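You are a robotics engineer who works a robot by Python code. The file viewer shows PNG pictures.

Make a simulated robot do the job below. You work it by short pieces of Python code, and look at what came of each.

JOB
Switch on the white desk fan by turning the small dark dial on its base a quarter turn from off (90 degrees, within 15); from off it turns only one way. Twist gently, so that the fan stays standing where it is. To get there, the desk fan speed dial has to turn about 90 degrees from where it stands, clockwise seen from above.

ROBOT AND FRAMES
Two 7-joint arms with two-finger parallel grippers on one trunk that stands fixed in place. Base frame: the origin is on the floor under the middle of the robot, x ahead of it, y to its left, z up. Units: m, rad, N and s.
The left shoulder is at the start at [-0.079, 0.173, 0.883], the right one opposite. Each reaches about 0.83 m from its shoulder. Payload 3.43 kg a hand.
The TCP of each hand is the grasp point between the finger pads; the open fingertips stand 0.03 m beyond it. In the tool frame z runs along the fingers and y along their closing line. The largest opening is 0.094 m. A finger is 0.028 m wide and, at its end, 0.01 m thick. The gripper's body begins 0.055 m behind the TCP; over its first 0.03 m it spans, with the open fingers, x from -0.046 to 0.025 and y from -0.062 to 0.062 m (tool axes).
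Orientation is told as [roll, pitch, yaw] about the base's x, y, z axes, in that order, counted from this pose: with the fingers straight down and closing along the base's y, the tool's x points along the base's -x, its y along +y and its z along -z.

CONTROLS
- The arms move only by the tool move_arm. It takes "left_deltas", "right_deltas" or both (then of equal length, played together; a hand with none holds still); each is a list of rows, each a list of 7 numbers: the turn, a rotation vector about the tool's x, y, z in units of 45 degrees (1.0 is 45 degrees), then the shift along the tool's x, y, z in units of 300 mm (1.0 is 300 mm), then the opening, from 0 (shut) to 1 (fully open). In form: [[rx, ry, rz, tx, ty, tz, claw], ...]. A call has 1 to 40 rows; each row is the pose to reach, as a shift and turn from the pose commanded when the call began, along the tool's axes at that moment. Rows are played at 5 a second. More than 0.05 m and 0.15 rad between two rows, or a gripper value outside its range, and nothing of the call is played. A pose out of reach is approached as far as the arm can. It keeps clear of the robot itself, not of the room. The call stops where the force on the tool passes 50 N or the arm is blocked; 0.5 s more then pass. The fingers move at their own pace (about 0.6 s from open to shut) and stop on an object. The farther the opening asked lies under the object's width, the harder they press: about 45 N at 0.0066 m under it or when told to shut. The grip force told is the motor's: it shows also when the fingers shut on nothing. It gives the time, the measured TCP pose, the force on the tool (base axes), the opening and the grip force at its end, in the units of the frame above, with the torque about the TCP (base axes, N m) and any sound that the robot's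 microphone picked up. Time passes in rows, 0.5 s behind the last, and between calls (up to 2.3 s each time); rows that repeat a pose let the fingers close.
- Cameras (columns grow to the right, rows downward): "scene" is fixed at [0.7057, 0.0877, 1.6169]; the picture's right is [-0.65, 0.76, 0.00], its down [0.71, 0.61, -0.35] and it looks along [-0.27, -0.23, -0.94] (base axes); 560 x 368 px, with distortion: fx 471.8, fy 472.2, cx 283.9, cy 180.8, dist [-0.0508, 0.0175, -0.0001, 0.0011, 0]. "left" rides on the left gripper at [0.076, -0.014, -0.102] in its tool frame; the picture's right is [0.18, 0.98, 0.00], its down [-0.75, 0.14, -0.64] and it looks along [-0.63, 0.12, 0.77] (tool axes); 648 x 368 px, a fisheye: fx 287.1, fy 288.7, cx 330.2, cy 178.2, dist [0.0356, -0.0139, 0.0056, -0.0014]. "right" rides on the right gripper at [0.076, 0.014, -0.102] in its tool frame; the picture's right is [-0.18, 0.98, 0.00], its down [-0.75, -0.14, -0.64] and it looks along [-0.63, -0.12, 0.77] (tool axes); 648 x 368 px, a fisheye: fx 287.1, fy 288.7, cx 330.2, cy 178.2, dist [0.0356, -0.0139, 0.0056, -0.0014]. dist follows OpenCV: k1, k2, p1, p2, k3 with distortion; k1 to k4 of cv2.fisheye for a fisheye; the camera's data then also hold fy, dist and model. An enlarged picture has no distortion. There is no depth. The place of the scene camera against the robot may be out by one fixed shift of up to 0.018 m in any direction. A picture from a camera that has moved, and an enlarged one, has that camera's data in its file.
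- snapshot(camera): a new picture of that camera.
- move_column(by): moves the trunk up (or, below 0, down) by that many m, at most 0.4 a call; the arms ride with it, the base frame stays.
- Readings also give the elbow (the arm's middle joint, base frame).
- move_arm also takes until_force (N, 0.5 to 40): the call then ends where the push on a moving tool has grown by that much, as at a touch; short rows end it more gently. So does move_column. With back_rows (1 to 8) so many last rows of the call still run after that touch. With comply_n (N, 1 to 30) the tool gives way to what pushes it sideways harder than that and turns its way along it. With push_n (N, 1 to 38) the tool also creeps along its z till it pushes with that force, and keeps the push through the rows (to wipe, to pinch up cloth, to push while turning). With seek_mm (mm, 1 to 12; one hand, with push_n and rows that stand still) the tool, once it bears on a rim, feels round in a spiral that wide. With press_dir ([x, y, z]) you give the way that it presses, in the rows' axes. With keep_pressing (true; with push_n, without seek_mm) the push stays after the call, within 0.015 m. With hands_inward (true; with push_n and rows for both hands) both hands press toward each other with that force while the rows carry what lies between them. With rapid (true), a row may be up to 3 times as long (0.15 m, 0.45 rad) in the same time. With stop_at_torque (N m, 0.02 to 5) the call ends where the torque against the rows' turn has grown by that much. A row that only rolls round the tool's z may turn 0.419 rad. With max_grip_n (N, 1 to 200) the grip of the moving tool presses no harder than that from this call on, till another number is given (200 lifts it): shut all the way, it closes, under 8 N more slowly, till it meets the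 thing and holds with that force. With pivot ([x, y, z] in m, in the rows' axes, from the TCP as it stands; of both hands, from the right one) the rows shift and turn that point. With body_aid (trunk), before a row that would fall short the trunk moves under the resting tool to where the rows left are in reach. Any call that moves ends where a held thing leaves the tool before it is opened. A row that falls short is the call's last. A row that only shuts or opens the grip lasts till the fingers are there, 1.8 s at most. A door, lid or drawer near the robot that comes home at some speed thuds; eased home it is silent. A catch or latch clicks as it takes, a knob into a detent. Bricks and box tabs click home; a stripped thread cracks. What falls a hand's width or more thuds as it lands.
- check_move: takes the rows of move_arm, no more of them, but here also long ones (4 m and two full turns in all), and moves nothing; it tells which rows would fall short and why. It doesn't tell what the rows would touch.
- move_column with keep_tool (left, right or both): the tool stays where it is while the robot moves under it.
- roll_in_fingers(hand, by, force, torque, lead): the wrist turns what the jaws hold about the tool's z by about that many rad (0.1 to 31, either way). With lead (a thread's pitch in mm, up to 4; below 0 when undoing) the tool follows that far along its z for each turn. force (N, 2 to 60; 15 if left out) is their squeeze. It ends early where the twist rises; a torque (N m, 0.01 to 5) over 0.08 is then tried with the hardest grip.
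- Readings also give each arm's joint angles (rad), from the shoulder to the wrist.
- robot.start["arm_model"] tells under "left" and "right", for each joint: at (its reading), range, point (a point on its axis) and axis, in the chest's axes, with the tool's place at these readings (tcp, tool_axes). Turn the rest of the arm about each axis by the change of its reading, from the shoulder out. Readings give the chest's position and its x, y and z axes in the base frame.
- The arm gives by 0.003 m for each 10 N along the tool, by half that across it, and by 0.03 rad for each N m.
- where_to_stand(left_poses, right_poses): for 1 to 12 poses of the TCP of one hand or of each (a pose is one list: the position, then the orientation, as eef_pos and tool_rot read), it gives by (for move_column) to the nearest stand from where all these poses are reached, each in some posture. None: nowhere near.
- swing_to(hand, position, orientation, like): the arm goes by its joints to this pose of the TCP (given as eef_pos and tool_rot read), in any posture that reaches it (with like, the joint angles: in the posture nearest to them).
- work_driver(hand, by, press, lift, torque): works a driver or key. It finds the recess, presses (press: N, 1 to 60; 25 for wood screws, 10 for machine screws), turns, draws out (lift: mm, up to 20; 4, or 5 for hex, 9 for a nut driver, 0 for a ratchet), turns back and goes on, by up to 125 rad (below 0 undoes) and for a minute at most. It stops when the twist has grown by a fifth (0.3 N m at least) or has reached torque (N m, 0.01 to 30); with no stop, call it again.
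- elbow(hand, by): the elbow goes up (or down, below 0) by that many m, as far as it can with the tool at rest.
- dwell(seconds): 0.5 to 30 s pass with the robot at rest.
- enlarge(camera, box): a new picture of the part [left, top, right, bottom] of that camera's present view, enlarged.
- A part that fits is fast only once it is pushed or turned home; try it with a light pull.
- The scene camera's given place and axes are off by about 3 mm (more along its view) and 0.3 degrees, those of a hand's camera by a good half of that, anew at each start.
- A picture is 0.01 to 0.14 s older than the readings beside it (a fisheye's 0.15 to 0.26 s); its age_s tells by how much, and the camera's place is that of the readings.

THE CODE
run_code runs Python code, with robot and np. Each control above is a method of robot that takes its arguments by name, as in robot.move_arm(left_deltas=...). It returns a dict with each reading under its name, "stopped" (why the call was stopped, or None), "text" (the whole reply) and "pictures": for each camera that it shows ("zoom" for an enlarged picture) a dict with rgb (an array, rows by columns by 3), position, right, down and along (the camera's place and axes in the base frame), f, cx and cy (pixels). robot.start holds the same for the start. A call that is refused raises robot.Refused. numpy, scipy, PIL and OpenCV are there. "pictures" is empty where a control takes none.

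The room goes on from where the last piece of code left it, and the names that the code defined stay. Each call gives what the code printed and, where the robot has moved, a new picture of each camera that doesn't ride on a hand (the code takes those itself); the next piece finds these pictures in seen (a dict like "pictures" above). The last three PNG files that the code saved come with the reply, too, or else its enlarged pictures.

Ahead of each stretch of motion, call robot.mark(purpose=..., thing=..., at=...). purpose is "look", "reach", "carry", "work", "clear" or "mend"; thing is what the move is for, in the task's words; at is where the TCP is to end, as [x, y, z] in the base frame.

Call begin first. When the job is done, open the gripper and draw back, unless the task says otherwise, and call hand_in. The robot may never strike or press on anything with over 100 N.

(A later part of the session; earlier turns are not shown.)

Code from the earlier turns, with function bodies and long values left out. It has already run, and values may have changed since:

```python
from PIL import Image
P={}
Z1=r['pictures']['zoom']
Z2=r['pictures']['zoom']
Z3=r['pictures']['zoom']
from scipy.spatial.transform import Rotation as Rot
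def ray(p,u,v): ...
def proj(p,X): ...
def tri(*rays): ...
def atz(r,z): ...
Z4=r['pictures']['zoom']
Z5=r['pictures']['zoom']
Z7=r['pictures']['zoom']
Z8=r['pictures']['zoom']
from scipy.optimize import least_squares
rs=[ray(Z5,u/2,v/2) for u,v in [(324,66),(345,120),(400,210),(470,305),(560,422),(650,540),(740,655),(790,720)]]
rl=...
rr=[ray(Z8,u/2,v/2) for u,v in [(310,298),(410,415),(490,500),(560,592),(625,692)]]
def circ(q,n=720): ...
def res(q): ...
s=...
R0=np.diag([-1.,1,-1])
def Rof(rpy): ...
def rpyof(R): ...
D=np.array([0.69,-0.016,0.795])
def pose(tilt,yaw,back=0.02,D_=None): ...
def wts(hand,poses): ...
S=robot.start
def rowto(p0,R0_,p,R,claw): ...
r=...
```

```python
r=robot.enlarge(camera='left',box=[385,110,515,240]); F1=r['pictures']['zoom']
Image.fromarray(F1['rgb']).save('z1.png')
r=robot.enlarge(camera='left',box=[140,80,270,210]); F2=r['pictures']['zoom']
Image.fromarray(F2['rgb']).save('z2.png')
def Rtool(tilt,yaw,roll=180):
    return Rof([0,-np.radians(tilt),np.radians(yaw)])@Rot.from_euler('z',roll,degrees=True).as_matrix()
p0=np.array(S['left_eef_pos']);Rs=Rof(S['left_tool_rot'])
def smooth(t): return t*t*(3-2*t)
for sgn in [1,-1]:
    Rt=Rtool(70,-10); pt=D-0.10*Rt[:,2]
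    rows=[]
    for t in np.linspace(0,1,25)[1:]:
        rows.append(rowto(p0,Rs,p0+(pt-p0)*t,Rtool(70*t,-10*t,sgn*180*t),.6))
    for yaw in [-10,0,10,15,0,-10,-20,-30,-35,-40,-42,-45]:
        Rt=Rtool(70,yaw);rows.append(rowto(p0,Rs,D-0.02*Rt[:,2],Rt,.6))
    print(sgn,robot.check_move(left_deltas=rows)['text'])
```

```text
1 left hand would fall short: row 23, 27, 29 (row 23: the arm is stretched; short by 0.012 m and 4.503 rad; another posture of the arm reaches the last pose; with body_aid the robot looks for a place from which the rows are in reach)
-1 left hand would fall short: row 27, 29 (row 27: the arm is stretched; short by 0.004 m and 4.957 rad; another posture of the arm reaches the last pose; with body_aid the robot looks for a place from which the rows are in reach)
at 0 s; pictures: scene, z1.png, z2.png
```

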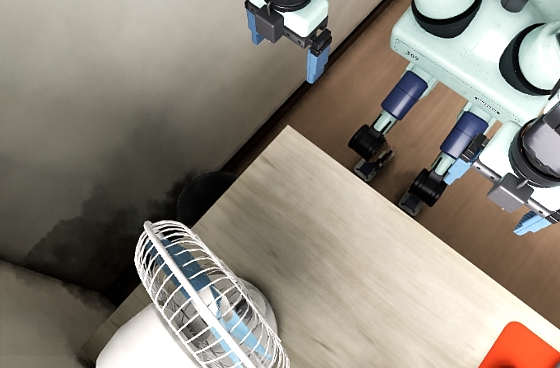

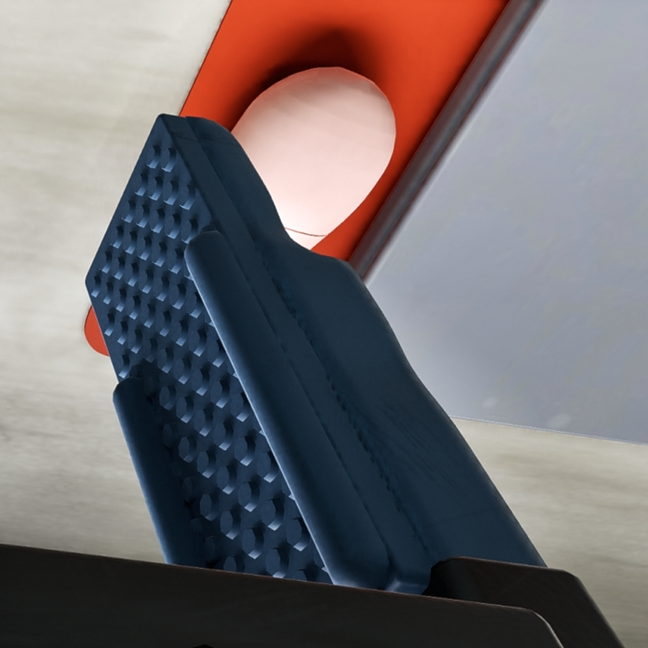

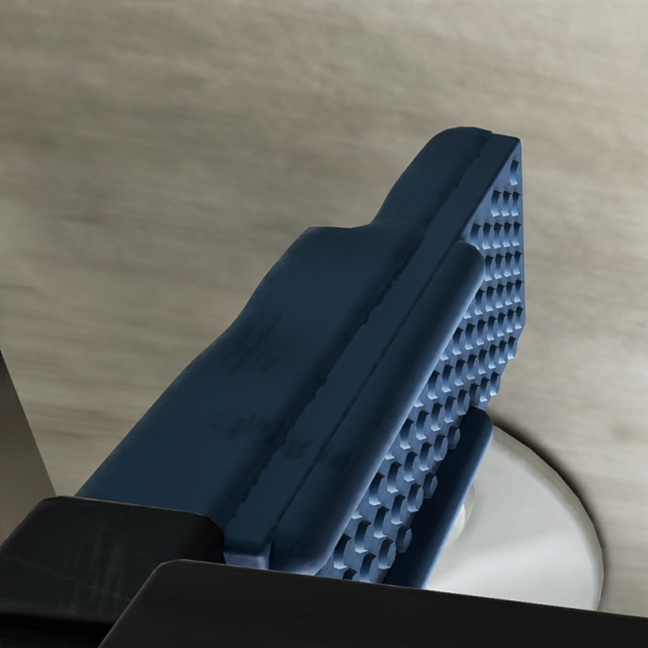

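```python
def mkrows(p0,R0_,poses):
    rows=[];prev=np.zeros(3)
    for p,R,c in poses:
        rv=Rot.from_matrix(R0_.T@R).as_rotvec();n=np.linalg.norm(rv)
        if n>1e-6:
            alt=rv*(n-2*np.pi)/n
            if np.linalg.norm(alt-prev)<np.linalg.norm(rv-prev): rv=alt
        prev=rv
        rows.append([float(x) for x in list(rv/(np.pi/4))+list(R0_.T@(np.array(p)-p0)/0.3)+[c]])
    return rows
for tilt in [65,70,78]:
  for sgn in [1,-1]:
    Rt=Rtool(tilt,-10); pt=D-0.10*Rt[:,2]
    ps=[(p0+(pt-p0)*t,Rtool(tilt*t,-10*t,sgn*180*t),.6) for t in np.linspace(0,1,25)[1:]]
    for yaw in [-10,0,10,15,20,0,-10,-20,-30,-35,-40,-45,-50]:
        Rt=Rtool(tilt,yaw);ps.append((D-0.02*Rt[:,2],Rt,.6))
    print(tilt,sgn,robot.check_move(left_deltas=mkrows(p0,Rs,ps))['text'])
# finger outline in tool frame
def infinger(p,u,v,y):
    o,d=ray(p,u,v);o=Rs.T@(o-p0);d=Rs.T@d
    return o+d*(y-o[1])/d[1]
print([infinger(F1,u,v,.047) for u,v in [(160,115),(86,283),(192,245),(115,390),(335,583)]])
print([infinger(F2,u,v,-.047) for u,v in [(520,138),(525,325),(482,255),(490,418)]])
AM=S['arm_model']['left']
def fk(q,st=S):
    Rm=np.eye(3);t=np.zeros(3);pts=[]
    for i in range(7):
        pnt=np.array(AM['point'][i]);ax=np.array(AM['axis'][i]);ax/=np.linalg.norm(ax)
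        pts.append(Rm@pnt+t)
        Ri=Rot.from_rotvec(ax*(q[i]-AM['at'][i])).as_matrix()
        t=Rm@(pnt-Ri@pnt)+t;Rm=Rm@Ri
    C=np.array(st['chest axes']).T;c=np.array(st['chest position'])
    return C@(Rm@np.array(AM['tcp'])+t)+c,C@Rm@np.array(AM['tool_axes']).T,[C@x+c for x in pts]
print(fk(AM['at']))
```

```text
65 1 left hand would fall short: row 29, 37 (row 29: the arm is stretched; short by 0.001 m and 0.052 rad; the last pose is in reach with the trunk moved by 0.15 m; with body_aid the robot looks for a place from which the rows are in reach)
65 -1 left hand would fall short: row 29, 37 (row 29: the arm is stretched; short by 0.001 m and 0.052 rad; the last pose is in reach with the trunk moved by 0.15 m; with body_aid the robot looks for a place from which the rows are in reach)
70 1 left hand would fall short: row 37 (row 37: the arm is stretched; short by 0.002 m and 0.052 rad; the last pose is in reach with the trunk moved by 0.15 m; with body_aid the robot looks for a place from which the rows are in reach)
70 -1 left hand would fall short: row 37 (row 37: the arm is stretched; short by 0.002 m and 0.052 rad; the last pose is in reach with the trunk moved by 0.15 m; with body_aid the robot looks for a place from which the rows are in reach)
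78 1 every row is in reach
78 -1 every row is in reach
[array([0.0138, 0.047 , 0.0285]), array([-0.0134,  0.047 ,  0.0283]), array([0.009 , 0.047 , 0.0065]), array([-0.0149,  0.047 ,  0.0074]), array([ 0.0071,  0.047 , -0.0407])]
[array([ 0.017 , -0.047 ,  0.0228]), array([-0.0092, -0.047 ,  0.0226]), array([ 0.0107, -0.047 ,  0.0056]), array([-0.0117, -0.047 ,  0.0052])]
(array([0.399 , 0.1583, 1.0615]), array([[-1.    , -0.0009,  0.0002],
       [-0.0009,  1.    , -0.    ],
       [-0.0002,  0.    , -1.    ]]), [array([-0.1081,  0.1184,  0.7376]), array([-0.079 ,  0.1726,  0.8832]), array([-0.0215,  0.1846,  0.9601]), array([0.1385, 0.1953, 1.1229]), array([0.2155, 0.1949, 1.1891]), array([0.3989, 0.1583, 1.2665]), array([0.3989, 0.1583, 1.1964])])
at 0 s; pictures: scene
```

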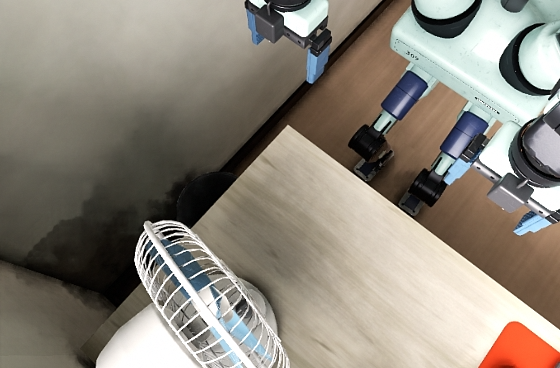

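```python
lo,hi=np.array(AM['range']).T
def ik(q,p,R,st=S,it=60):
    q=np.array(q,float)
    for _ in range(it):
        pc,Rc,_=fk(q,st)
        e=np.r_[p-pc,0.3*Rot.from_matrix(R@Rc.T).as_rotvec()]
        if np.linalg.norm(e)<1e-4:break
        J=np.zeros((6,7))
        for i in range(7):
            d=q.copy();d[i]+=1e-5;p2,R2,_=fk(d,st)
            J[:,i]=np.r_[p2-pc,0.3*Rot.from_matrix(R2@Rc.T).as_rotvec()]/1e-5
        dq=J.T@np.linalg.solve(J@J.T+1e-4*np.eye(6),e)
        q=np.clip(q+np.clip(dq,-.1,.1),lo,hi)
    return q,np.linalg.norm(e)
tilt=70
for sgn in [1,-1]:
    Rt=Rtool(tilt,-10); pt=D-0.10*Rt[:,2]
    ps=[(p0+(pt-p0)*t,Rtool(tilt*t,-10*t,sgn*180*t),.6) for t in np.linspace(0,1,25)[1:]]
    for yaw in [-10,0,10,15,0,-10,-20,-30,-35,-40,-45]:
        Rt=Rtool(tilt,yaw);ps.append((D-0.02*Rt[:,2],Rt,.6))
    q=AM['at']
    for i,(p,R,c) in enumerate(ps):
        q,e=ik(q,p,R)
        if i%4==3 or i>23: print(sgn,i,np.round(q,2),round(e,4),fk(q)[2][3])
```

```text
1 3 [-0.39  0.38  0.08  0.98 -0.49  1.55 -0.22] 0.0 [0.1142 0.2152 1.1403]
1 7 [-0.34  0.34  0.14  1.22 -0.61  1.18 -0.63] 0.0 [0.1078 0.2236 1.1435]
1 11 [-0.31  0.37  0.17  1.4  -0.8   0.84 -0.99] 0.0 [0.1143 0.224  1.1386]
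1 15 [-0.33  0.44  0.11  1.51 -1.15  0.54 -1.17] 0.0 [0.1317 0.2127 1.1266]
1 19 [-0.47  0.57 -0.14  1.54 -1.91  0.32 -0.88] 0.0 [0.1538 0.1758 1.1091]
1 23 [-0.35  0.75 -0.01  1.48 -2.64  0.5  -0.77] 0.0001 [0.1926 0.1662 1.0606]
1 24 [-0.37  1.04 -0.13  0.98 -2.45  0.27 -0.9 ] 0.0001 [0.2243 0.1226 0.9868]
1 25 [-0.48  1.1  -0.26  0.91 -2.01  0.4  -1.15] 0.0 [0.2194 0.0894 0.9795]
1 26 [-0.49  1.2  -0.2   0.73 -1.75  0.6  -1.39] 0.0 [0.2207 0.07   0.9532]
1 27 [-0.49  1.28 -0.16  0.57 -1.64  0.7  -1.51] 0.0 [0.2209 0.0575 0.9288]
1 28 [-0.5   1.11 -0.32  0.91 -1.99  0.38 -1.12] 0.0 [0.2177 0.0844 0.9802]
1 29 [-0.36  1.04 -0.12  0.98 -2.45  0.27 -0.92] 0.0 [0.2247 0.1237 0.9864]
1 30 [-0.16  1.02  0.2   0.97 -2.79  0.16 -0.92] 0.0 [0.2328 0.1697 0.9727]
1 31 [-0.01  1.07  0.48  0.87 -2.86 -0.05 -1.15] 0.0001 [0.2381 0.1992 0.9465]
1 32 [ 0.02  1.11  0.53  0.79 -2.86 -0.18 -1.24] 0.0001 [0.24   0.2019 0.9342]
1 33 [ 0.02  1.16  0.55  0.66 -2.86 -0.35 -1.29] 0.0001 [0.2424 0.1966 0.9203]
1 34 [-0.02  1.24  0.53  0.43 -2.86 -0.56 -1.31] 0.0 [0.2451 0.1766 0.8978]
-1 3 [-0.49  0.38 -0.09  0.98 -0.42  1.53  0.79] 0.0 [0.1109 0.2071 1.1439]
-1 7 [-0.57  0.35 -0.19  1.22 -0.46  1.14  1.38] 0.0 [0.1005 0.2058 1.1513]
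-1 11 [-0.68  0.38 -0.34  1.4  -0.52  0.75  2.  ] 0.0001 [0.102  0.1919 1.1517]
-1 15 [-0.84  0.5  -0.62  1.51 -0.54  0.34  2.62] 0.0 [0.1119 0.152  1.1447]
-1 19 [-0.94  0.73 -0.87  1.54 -0.22 -0.06  3.  ] 0.0001 [0.1302 0.0896 1.1168]
-1 23 [-0.71  0.83 -0.59  1.48  0.22 -0.4   3.  ] 0.0001 [0.1718 0.095  1.0737]
-1 24 [-0.56  1.1  -0.57  0.98  0.28 -0.18  3.  ] 0.0001 [0.2131 0.0807 0.9904]
-1 25 [-0.76  1.34 -1.16  0.91  0.91 -0.02  3.  ] 0.0001 [0.192  0.0098 0.9559]
-1 26 [-0.67  1.8  -2.34  0.74  1.57  0.52  3.  ] 0.1621 [ 0.1851 -0.0122  0.8466]
-1 27 [-0.59  1.8  -2.57  0.61  1.53  0.65  3.  ] 0.2462 [0.1948 0.0036 0.8418]
-1 28 [-0.74  1.76 -2.11  0.91  2.05  0.43  2.81] 0.0001 [ 0.1792 -0.0223  0.8594]
-1 29 [-0.69  1.78 -2.19  0.98  2.51  0.6   2.38] 0.0 [ 0.1849 -0.0129  0.8488]
-1 30 [-0.61  1.77 -2.24  0.97  2.75  0.78  2.16] 0.0 [0.1971 0.0069 0.8438]
-1 31 [-0.53  1.71 -2.21  0.87  2.86  0.93  1.99] 0.0001 [0.213 0.035 0.851]
-1 32 [-0.48  1.65 -2.16  0.79  2.86  0.98  1.91] 0.0001 [0.2219 0.0535 0.8598]
-1 33 [-0.42  1.6  -2.12  0.66  2.86  1.01  1.85] 0.0001 [0.2312 0.0791 0.8662]
-1 34 [-0.3   1.53 -2.11  0.43  2.86  0.99  1.83] 0.0001 [0.2411 0.1208 0.8726]
at 0 s; pictures: none, as the robot has not moved
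```

```python
def iksw(q0,p,R,sw,st=S):
    def f(q):
        pc,Rc,pts=fk(q,st);s,e,w=pts[1],pts[3],pts[5]
        u=(w-s)/np.linalg.norm(w-s);up=np.array([0,0,1.])-u*u[2];up/=np.linalg.norm(up);out=np.cross(up,u)
        a=np.arctan2((e-s)@out,(e-s)@up)
        return np.r_[p-pc,.3*Rot.from_matrix(R@Rc.T).as_rotvec(),.1*(a-sw)]
    s=least_squares(f,q0);return s.x,s.cost
for sw in [0,30,60,90,120]:
    q=[-.4,1.1,0,.9,-1.7,.6,-1.4]
    print('swivel',sw)
    for yaw in [15,5,-5,-15,-25,-35,-42]:
        Rt=Rtool(70,yaw);q,c=iksw(q,D-.02*Rt[:,2],Rt,np.radians(sw));print('  ',yaw,np.round(q,2),round(c,7))
```

```text
swivel 0
   15 [-0.55  1.3  -0.42  0.57 -1.4   0.63 -1.51] 0.0
   5 [-0.56  1.17 -0.43  0.84 -1.73  0.42 -1.24] 0.0
   -5 [-0.53  1.09 -0.44  0.95 -2.24  0.25 -0.81] 0.0
   -15 [-0.48  1.06 -0.45  0.98 -3.29  0.18  0.14] 0.0
   -25 [-0.41  1.05 -0.44  0.93 -4.2   0.29  0.95] 0.0
   -35 [-0.32  1.09 -0.42  0.79 -4.64  0.47  1.3 ] 0.0
   -42 [-0.25  1.17 -0.4   0.59 -4.86  0.62  1.49] 0.0
swivel 30
   15 [-0.41  1.28  0.13  0.57 -1.89  0.78 -1.53] 0.0
   5 [-0.34  1.14  0.14  0.84 -2.08  0.63 -1.38] 0.0
   -5 [-0.27  1.06  0.15  0.95 -2.27  0.45 -1.27] 0.0
   -15 [-0.21  1.02  0.16  0.98 -2.55  0.25 -1.09] 0.0
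   -25 [-0.15  1.02  0.17  0.93 -3.79  0.09  0.07] 0.0
   -35 [-0.11  1.07  0.17  0.79 -5.24  0.26  1.43] 0.0
   -42 [-0.09  1.15  0.17  0.59 -5.47  0.48  1.62] 0.0
swivel 60
   15 [-0.27  1.34  0.67  0.57 -2.33  0.91 -1.63] 0.0
   5 [-0.14  1.22  0.7   0.84 -2.4   0.8  -1.59] 0.0
   -5 [-0.04  1.16  0.73  0.95 -2.44  0.62 -1.61] 0.0
   -15 [ 0.03  1.13  0.74  0.98 -2.41  0.41 -1.71] 0.0
   -25 [ 0.08  1.12  0.75  0.93 -2.1   0.18 -2.1 ] 0.0
   -35 [ 0.09  1.15  0.74  0.79 -3.46 -0.18 -0.81] 0.0
   -42 [ 0.05  1.21  0.73  0.59 -3.14 -0.41 -1.18] 0.0
swivel 90
   15 [-0.19  1.45  1.19  0.57 -2.74  1.   -1.78] 0.0
   5 [-0.02  1.39  1.22  0.84 -2.72  0.92 -1.83] 0.0
   -5 [ 0.09  1.35  1.24  0.95 -2.65  0.76 -1.93] 0.0
   -15 [ 0.17  1.32  1.26  0.98 -2.5   0.58 -2.13] 0.0
   -25 [ 0.21  1.31  1.27  0.93 -2.14  0.39 -2.54] 0.0
   -35 [ 0.2   1.32  1.27  0.79 -1.33  0.34 -3.4 ] 0.0
   -42 [ 0.14  1.33  1.25  0.59 -0.8   0.47 -3.98] 0.0
swivel 120
   15 [-0.17  1.59  1.7   0.57 -3.15  1.03 -1.96] 0.0
   5 [ 0.    1.59  1.7   0.84 -3.04  0.98 -2.09] 0.0
   -5 [ 0.11  1.58  1.71  0.95 -2.9   0.85 -2.25] 0.0
   -15 [ 0.18  1.56  1.73  0.98 -2.67  0.71 -2.49] 0.0
   -25 [ 0.22  1.54  1.75  0.93 -2.32  0.59 -2.86] 0.0
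   -35 [ 0.21  1.51  1.76  0.79 -1.81  0.55 -3.4 ] 0.0
   -42 [ 0.15  1.48  1.76  0.59 -1.41  0.62 -3.85] 0.0
at 0 s; pictures: none, as the robot has not moved
```

```python
def ease(n,a=3):
    v=np.minimum(1,np.minimum((np.arange(n)+.7)/a,(n-np.arange(n)-.3)/a));return np.cumsum(v)/v.sum()
Rt=Rtool(70,-8); pt=D-0.10*Rt[:,2]
ps=[(p0+(pt-p0)*t,Rtool(70*t,-8*t,180*t),1-.45*t) for t in ease(28)]
rows=mkrows(p0,Rs,ps)
print(max(Rot.from_matrix(a[1].T@b[1]).magnitude() for a,b in zip(ps,ps[1:])), np.linalg.norm(np.diff(np.array(rows)[:,:3],axis=0),axis=1).max()*np.pi/4)
chk=robot.check_move(left_deltas=rows)['text'];print(chk)
if chk.startswith('every'):
    robot.mark(purpose='reach',thing='desk fan speed dial',at=[float(x) for x in pt])
    st=robot.move_arm(left_deltas=rows);print(st['text'])
    cp,cR=pt,Rt
    L1=robot.snapshot(camera='left')['pictures']['left']
    Image.fromarray(L1['rgb']).resize((1296,736),Image.LANCZOS).save('left.png')
    u,v=proj(L1,D)[0];print(u,v)
    A1=robot.enlarge(camera='left',box=[int(u-55),int(v-55),int(u+55),int(v+55)])['pictures']['zoom']
    Image.fromarray(A1['rgb']).resize((1296,1296),Image.LANCZOS).save('z1.png')
```

```text
0.1378081701300143 0.16052644932393875
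every row is in reach
time_s: 6.3
left_eef_pos: [0.5959, -0.0047, 0.8308]
left_tool_rot: [-0.01, 1.219, 2.987]
left_contact_force: [0.1, 0.0, -0.5]
left_wrist_torque: [0.0, -0.06, -0.01]
left_gripper_width: 0.0528
left_finger_force: 0.0
left_joint angles: [-0.387, 0.761, -0.037, 1.475, -2.569, 0.529, -0.812]
left_elbow: [0.1902, 0.1557, 1.0611]
right_eef_pos: [0.3885, -0.1832, 1.0437]
right_tool_rot: [0.0, 0.0, -0.001]
right_contact_force: [-0.3, 0.2, -0.2]
right_wrist_torque: [0.0, -0.03, -0.02]
right_gripper_width: 0.0939
right_finger_force: 0.0
right_joint angles: [-0.297, 0.361, 0.112, 0.852, -0.454, 1.847, 0.22]
right_elbow: [0.1116, -0.2262, 1.1366]
left joints allow a turn about the tool's z of: [2.793, -5.236]
trunk travel left (down, up): [-0.158, 0.178]
chest position: [-0.1083, -0.0008, 0.8891]
chest axes: [[0.9805, 0.0, -0.1965], [0.0, 1.0, 0.0], [0.1965, 0.0, 0.9805]]
328.85095372907165 80.61662737691621
at 6 s; pictures: scene, left.png, z1.png
```

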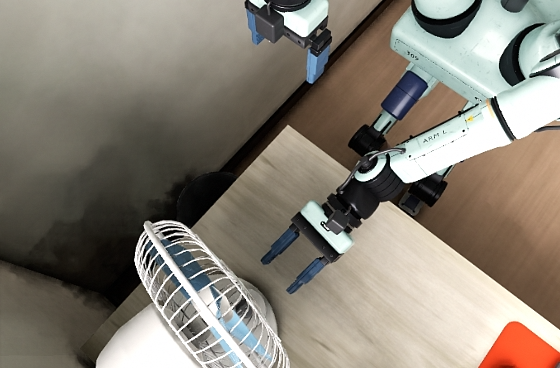

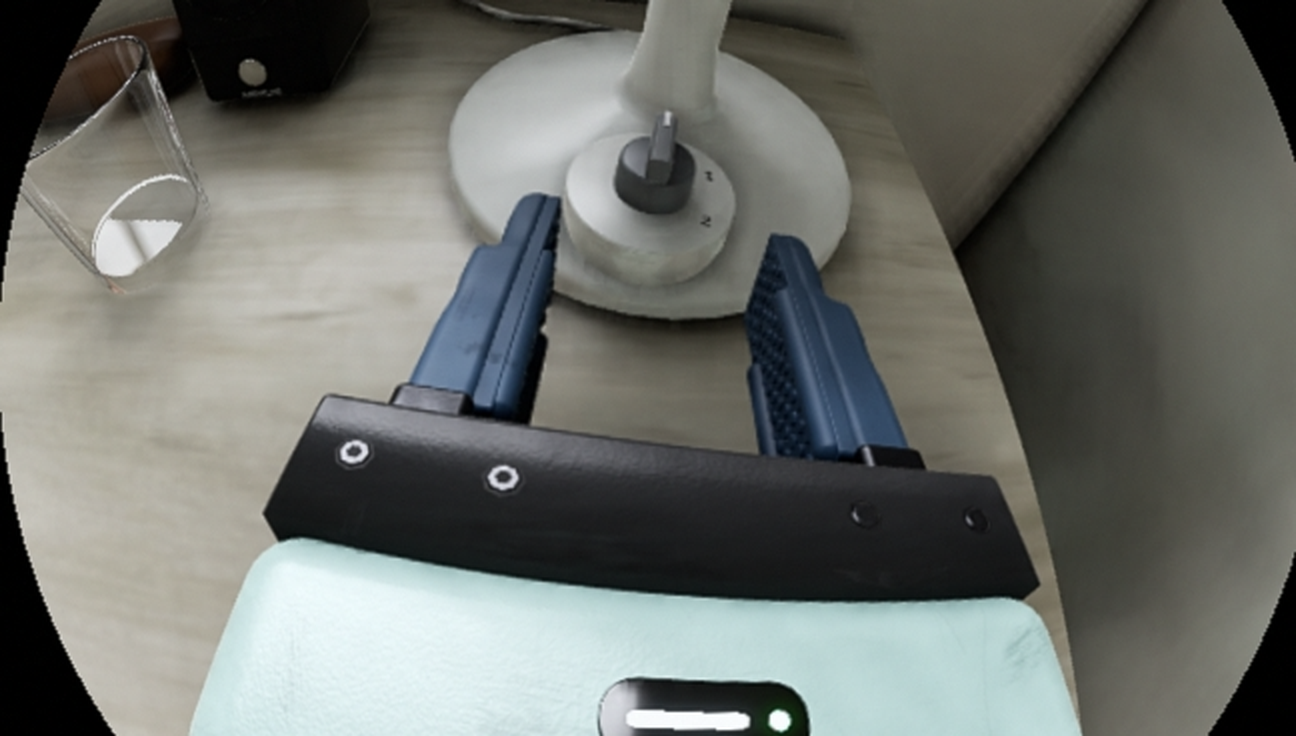

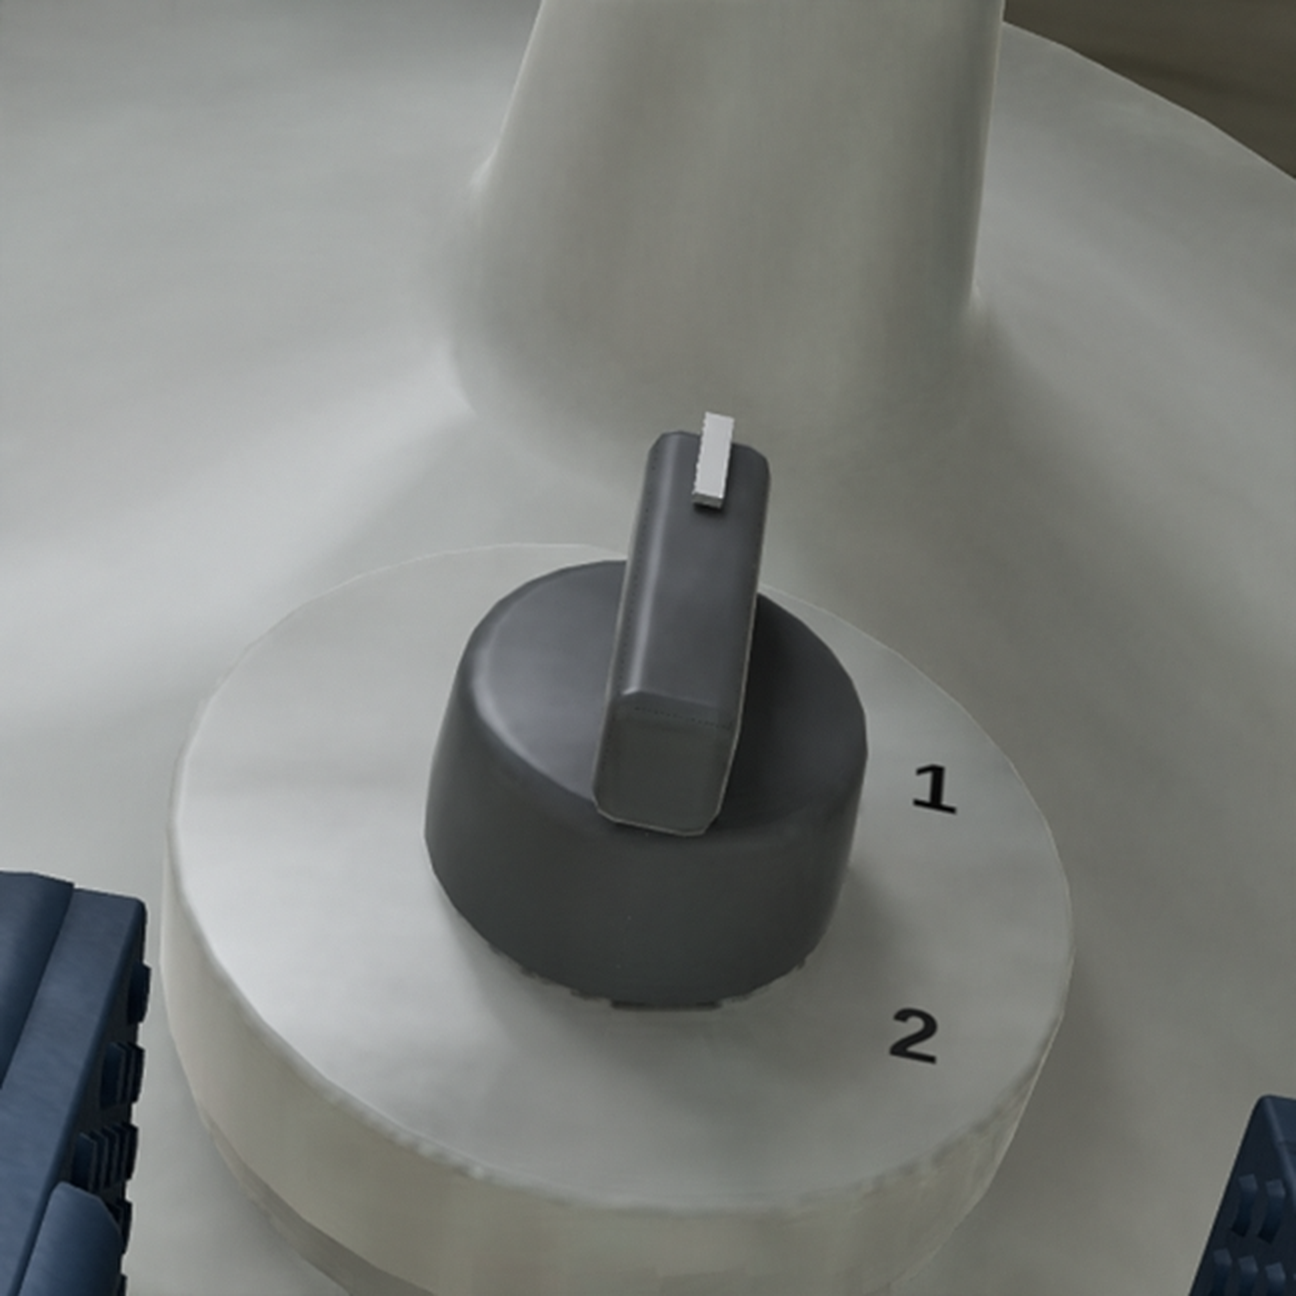

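```python
print({k:v for k,v in A1.items() if k!='rgb'})
print('1 L+R',tri(ray(A1,935/2,788/2),ray(Z2,295,359)))
print('2 L+R',tri(ray(A1,915/2,1035/2),ray(Z2,310,314)))
print('1 L+S',tri(ray(A1,935/2,788/2),ray(Z4,130,147.7)))
print('mk far',tri(ray(A1,720/2,415/2),ray(Z4,355/2,447/2)))
print('mk near',tri(ray(A1,708/2,495/2),ray(Z4,422/2,396/2)))
pm=np.array(st['left_eef_pos']);Rm=Rof(st['left_tool_rot'])
from PIL import ImageDraw
def show(p,name,pts=(),s=2,col='red'):
    im=Image.fromarray(p['rgb']);im=im.resize((im.width*s,im.height*s),Image.LANCZOS);d=ImageDraw.Draw(im)
    if len(pts):
        for u,v in proj(p,np.array(pts)): 
            u=(u+.5)*s-.5;v=(v+.5)*s-.5;d.ellipse([u-2,v-2,u+2,v+2],fill=col)
    im.save(name)
w=st['left_gripper_width']/2
tips=[pm+Rm@np.array([x,y,.03]) for x in (-.014,.014) for y in (-w,w)]
B1=robot.enlarge(camera='scene',box=[225,235,335,320])['pictures']['zoom'];show(B1,'z2.png',tips)
u,v=proj(P['right'],pm+Rm[:,2]*.04)[0]
B2=robot.enlarge(camera='right',box=[int(u-70),int(v-70),int(u+70),int(v+70)])['pictures']['zoom'];show(B2,'z3.png',tips)
B3=robot.enlarge(camera='right',box=[415,170,465,220])['pictures']['zoom'];show(B3,'z1.png')
```

```text
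{'position': array([0.5273, 0.0202, 0.9366]), 'right': array([-0.0768, -0.9824,  0.17  ]), 'down': array([-0.8726, -0.0162, -0.4882]), 'along': array([ 0.4823, -0.1859, -0.8561]), 'f': 1480.0, 'cx': 336.7, 'cy': 870.7, 'age_s': 0.232}
1 L+R (array([ 0.7034, -0.042 ,  0.7779]), [0.00035845970617054683, 0.0003584597061704135])
2 L+R (array([ 0.6779, -0.0374,  0.7778]), [0.0006092826174605499, 0.0006092826174605845])
1 L+S (array([ 0.6977, -0.0394,  0.7826]), [0.000654054048891964, 0.0006540540488919652])
mk far (array([ 0.7029, -0.0178,  0.8088]), [0.0010715857115610682, 0.0010715857115610563])
mk near (array([ 0.6945, -0.0161,  0.8088]), [0.0012404484582724154, 0.0012404484582724167])
at 6 s; pictures: z2.png, z3.png, z1.png
```

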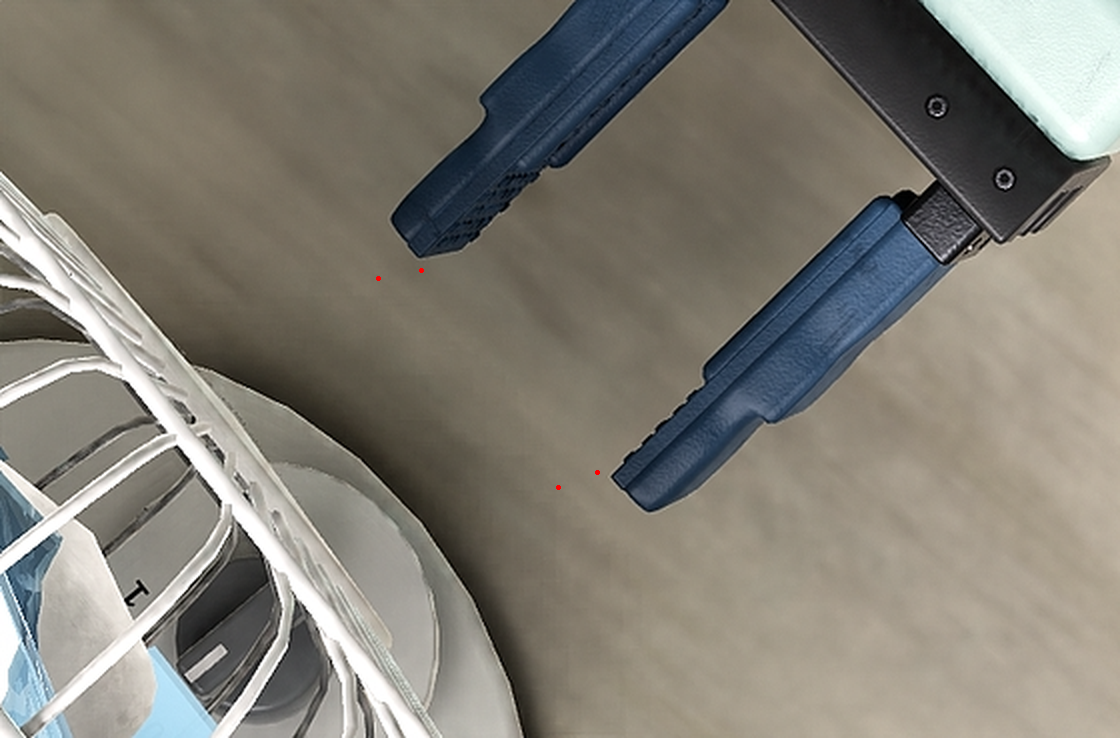

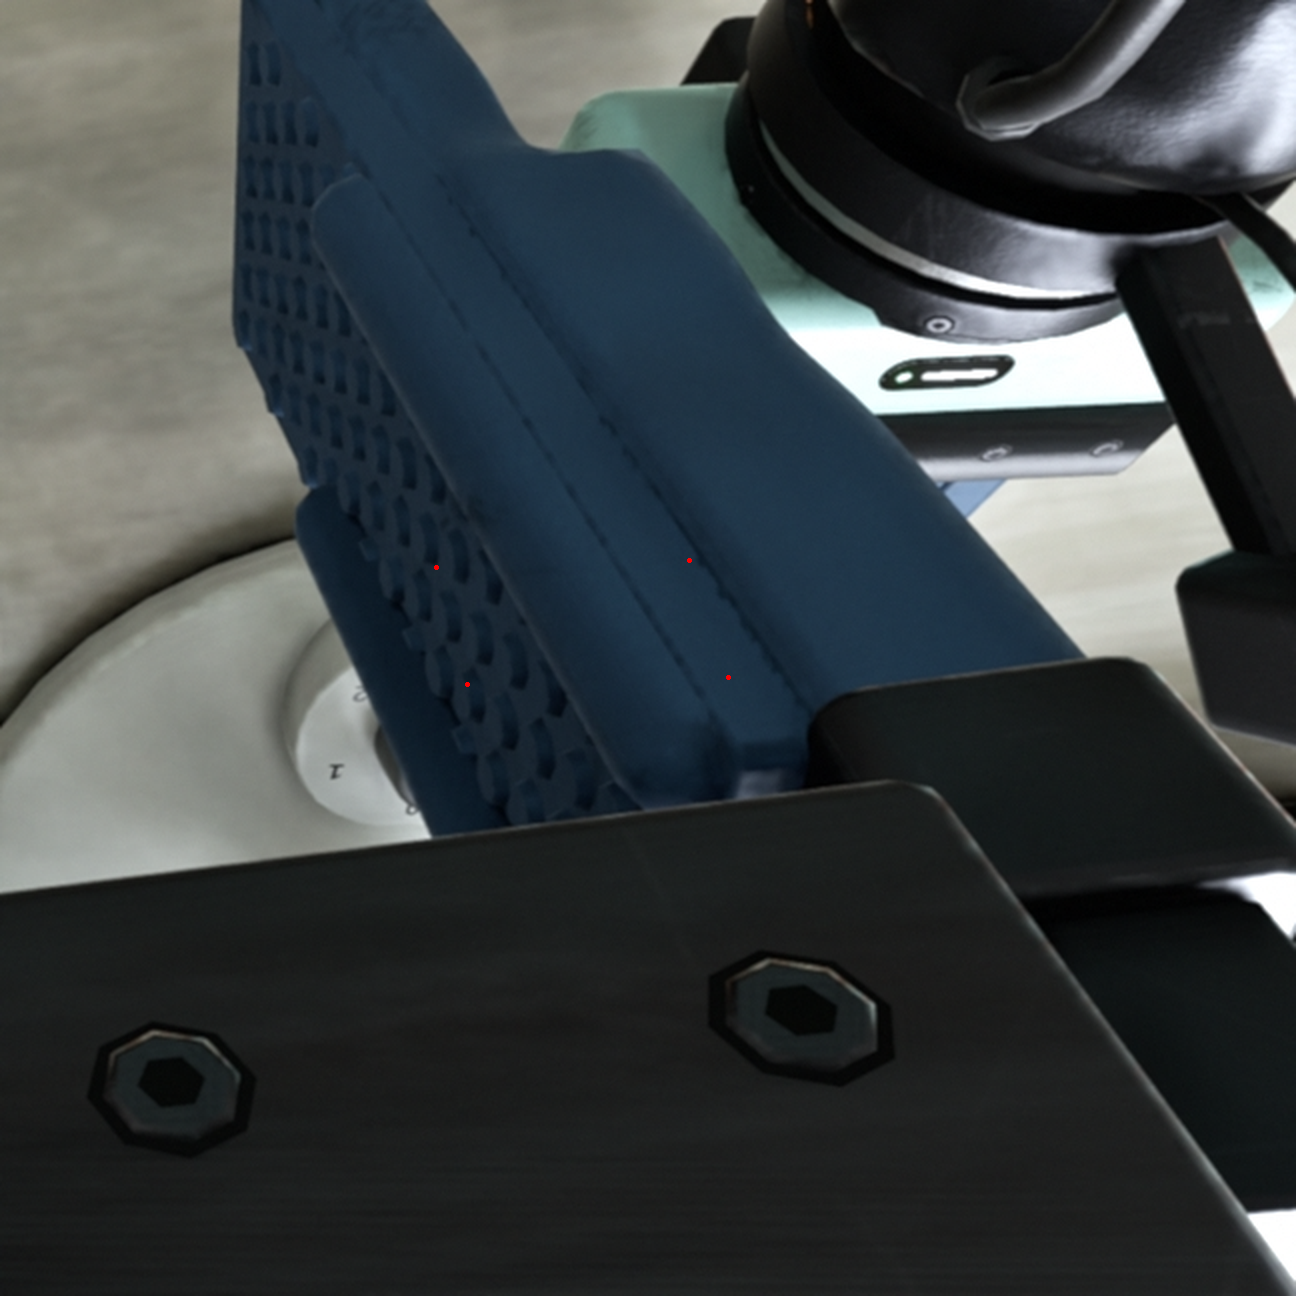

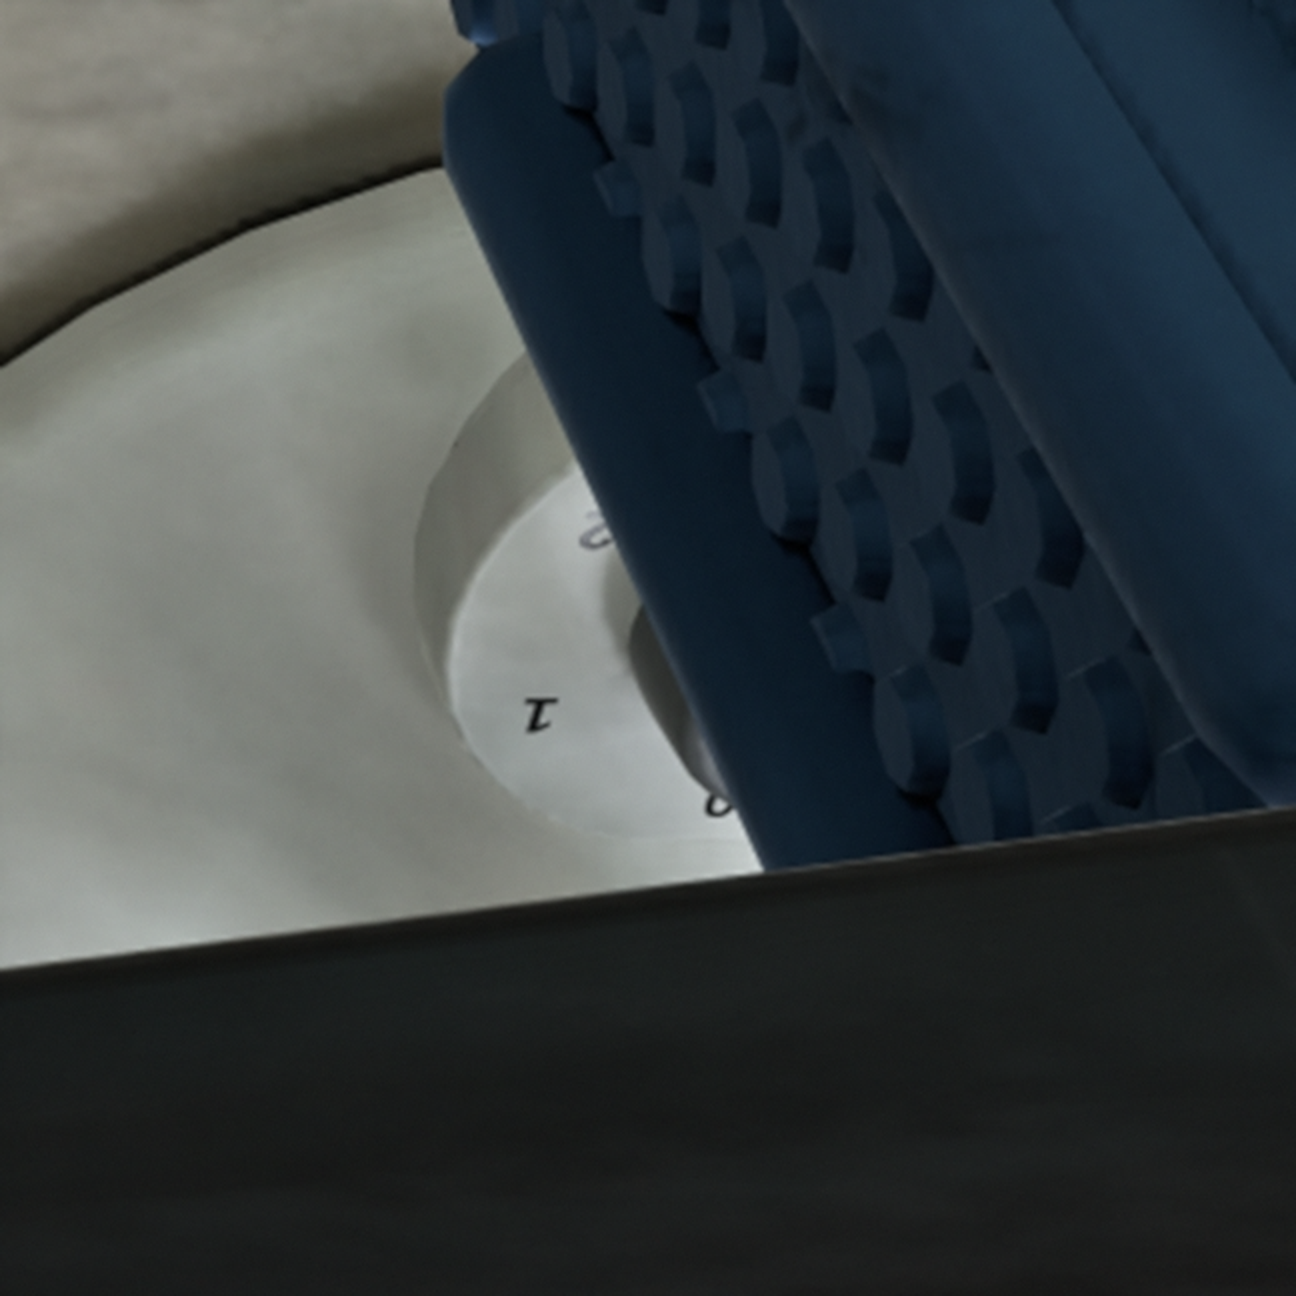

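```python
tp=[pm+Rm@np.array([.014,y,.029]) for y in (-w,w)];mid=np.mean(tp,0)
seenmid=np.mean([atz(ray(B1,u/2,v/2),mid[2]) for u,v in [(420,257),(612,478)]],0)
off=mid-seenmid;print('scene offset',off)
def sray(p,u,v):
    o,d=ray(p,u,v);return o+off,d
print('1',tri(ray(A1,935/2,788/2),sray(Z4,130,147.7)))
print('1',tri(ray(A1,935/2,788/2),ray(B3,540/2,714/2)))
a=tri(ray(A1,720/2,415/2),sray(Z4,355/2,447/2));b=tri(ray(A1,708/2,495/2),sray(Z4,422/2,396/2));print(a,b)
def fitc(p,uv,z,s=2):
    pts=np.array([atz(ray(p,u/s,v/s),z) for u,v in uv])
    r=least_squares(lambda q:np.hypot(pts[:,0]-q[0],pts[:,1]-q[1])-q[2],[*pts[:,:2].mean(0),.02]);return r.x,np.abs(r.fun).max()
zp=.777
print('plate',fitc(A1,[(540,545),(400,565),(300,608),(220,685),(178,780),(200,900),(280,1040),(400,1135),(560,1195),(720,1210),(900,1175),(1020,1075),(1072,930),(1040,810),(960,705),(830,612)],zp))
print('knob bottom',fitc(A1,[(426,835),(445,895),(495,950),(575,992),(665,1008),(740,997),(805,958),(840,905)],zp))
for z in [.79,.792,.794,.796]: print('knob top',z,fitc(A1,[(620,561),(560,570),(505,598),(470,640),(760,592),(815,630),(850,675),(867,730),(460,700),(520,795),(780,840)],z))
for z in [.803,.805]:
    c=[atz(ray(A1,u/2,v/2),z) for u,v in [(650,448),(770,463),(740,722),(612,705)]];print(z,c,np.mean(c,0))
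    d=(c[0]+c[1]-c[2]-c[3]);print(np.degrees(np.arctan2(d[1],d[0])))
```

```text
scene offset [ 0.0071 -0.0051  0.    ]
1 (array([ 0.7051, -0.0438,  0.7759]), [0.001054108363536012, 0.0010541083635359897])
1 (array([ 0.7032, -0.0419,  0.7783]), [0.00048003981140433904, 0.0004800398114042514])
(array([ 0.7102, -0.0215,  0.8035]), [0.0009689013194093257, 0.0009689013194093029]) (array([ 0.7018, -0.0198,  0.8033]), [0.0008077814980211335, 0.0008077814980211502])
plate (array([ 0.6943, -0.0175,  0.0342]), np.float64(0.0007507561813966251))
knob bottom (array([ 0.6949, -0.0176,  0.016 ]), np.float64(0.00015912834013730864))
knob top 0.79 (array([ 0.696 , -0.0178,  0.015 ]), np.float64(0.0002860387961035934))
knob top 0.792 (array([ 0.6937, -0.0173,  0.0148]), np.float64(0.0002821364933392502))
knob top 0.794 (array([ 0.6914, -0.0168,  0.0146]), np.float64(0.0002782341905811607))
knob top 0.796 (array([ 0.6891, -0.0163,  0.0144]), np.float64(0.0002743318878073702))
0.803 [array([ 0.7065, -0.0153,  0.803 ]), array([ 0.7062, -0.0239,  0.803 ]), array([ 0.6798, -0.0193,  0.803 ]), array([ 0.6804, -0.0108,  0.803 ])] [ 0.6933 -0.0173  0.803 ]
-9.7294313118794
0.805 [array([ 0.7039, -0.0147,  0.805 ]), array([ 0.7035, -0.0232,  0.805 ]), array([ 0.6775, -0.0187,  0.805 ]), array([ 0.6781, -0.0103,  0.805 ])] [ 0.6908 -0.0168  0.805 ]
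-9.729431311879395
at 6 s; pictures: none, as the robot has not moved
```

```python
AX=np.array([0.695,-0.0178]);TILT=71;ZC=0.7808
def gpose(yaw,back=0.,tilt=None):
    R=Rtool(TILT if tilt is None else tilt,yaw);h=np.array([np.cos(np.radians(yaw)),np.sin(np.radians(yaw)),0])
    corner=np.r_[AX,ZC]+0.010*h
    return corner-R@np.array([-.014,0,.03+back]),R
Y0,Y1=9,-36
pg,Rg=gpose(Y0);print(pg)
pa,Ra=gpose(-8.85,.085,70);dp=pm-pa;dr=Rot.from_matrix(Rm@Ra.T).as_rotvec();print(dp,dr)
ps=[]
for t in ease(10):
    p,R=gpose(-8.85+(Y0+8.85)*t,.085*(1-t),70+(TILT-70)*t)
    ps.append((p+dp*(1-t),Rot.from_rotvec(dr*(1-t)).as_matrix()@R,.55))
full=ps+[(*gpose(y),.55) for y in np.linspace(Y0,Y1-6,12)]
chk=robot.check_move(left_deltas=mkrows(pm,Rm,full))['text'];print(chk)
def look(name='z1.png',half=75):
    L=robot.snapshot(camera='left')['pictures']['left'];show(L,'left.png')
    u,v=proj(L,np.r_[AX,.79])[0]
    A=robot.enlarge(camera='left',box=[int(u-half),max(0,int(v-half)),int(u+half),int(v+half)])['pictures']['zoom'];show(A,name)
    return L,A
if chk.startswith('every'):
    robot.mark(purpose='reach',thing='desk fan speed dial',at=[float(x) for x in pg])
    st=robot.move_arm(left_deltas=mkrows(pm,Rm,ps));print(st['text'])
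    L2,A2=look()
```

```text
[ 0.6814 -0.02    0.8038]
[-0.0069 -0.0013 -0.0025] [0.0038 0.0022 0.0093]
every row is in reach
time_s: 8.9
left_eef_pos: [0.6799, -0.0192, 0.8035]
left_tool_rot: [0.007, 1.235, -2.977]
left_contact_force: [0.0, -0.4, 0.3]
left_wrist_torque: [-0.01, 0.01, 0.01]
left_gripper_width: 0.0528
left_finger_force: 0.0
left_joint angles: [-0.44, 1.236, -0.099, 0.639, -1.785, 0.599, -1.459]
left_elbow: [0.2251, 0.0755, 0.9375]
right_eef_pos: [0.3885, -0.1833, 1.0437]
right_tool_rot: [0.0, 0.0, -0.001]
right_contact_force: [-0.2, -0.6, -0.3]
right_wrist_torque: [0.02, -0.01, 0.07]
right_gripper_width: 0.0939
right_finger_force: 0.1
right_joint angles: [-0.297, 0.361, 0.112, 0.852, -0.454, 1.847, 0.22]
right_elbow: [0.1116, -0.2262, 1.1366]
left joints allow a turn about the tool's z of: [1.571, -4.538]
trunk travel left (down, up): [-0.158, 0.178]
chest position: [-0.1083, -0.0008, 0.8891]
chest axes: [[0.9805, 0.0, -0.1965], [0.0, 1.0, 0.0], [0.1965, 0.0, 0.9805]]
at 9 s; pictures: scene, left.png, z1.png
```

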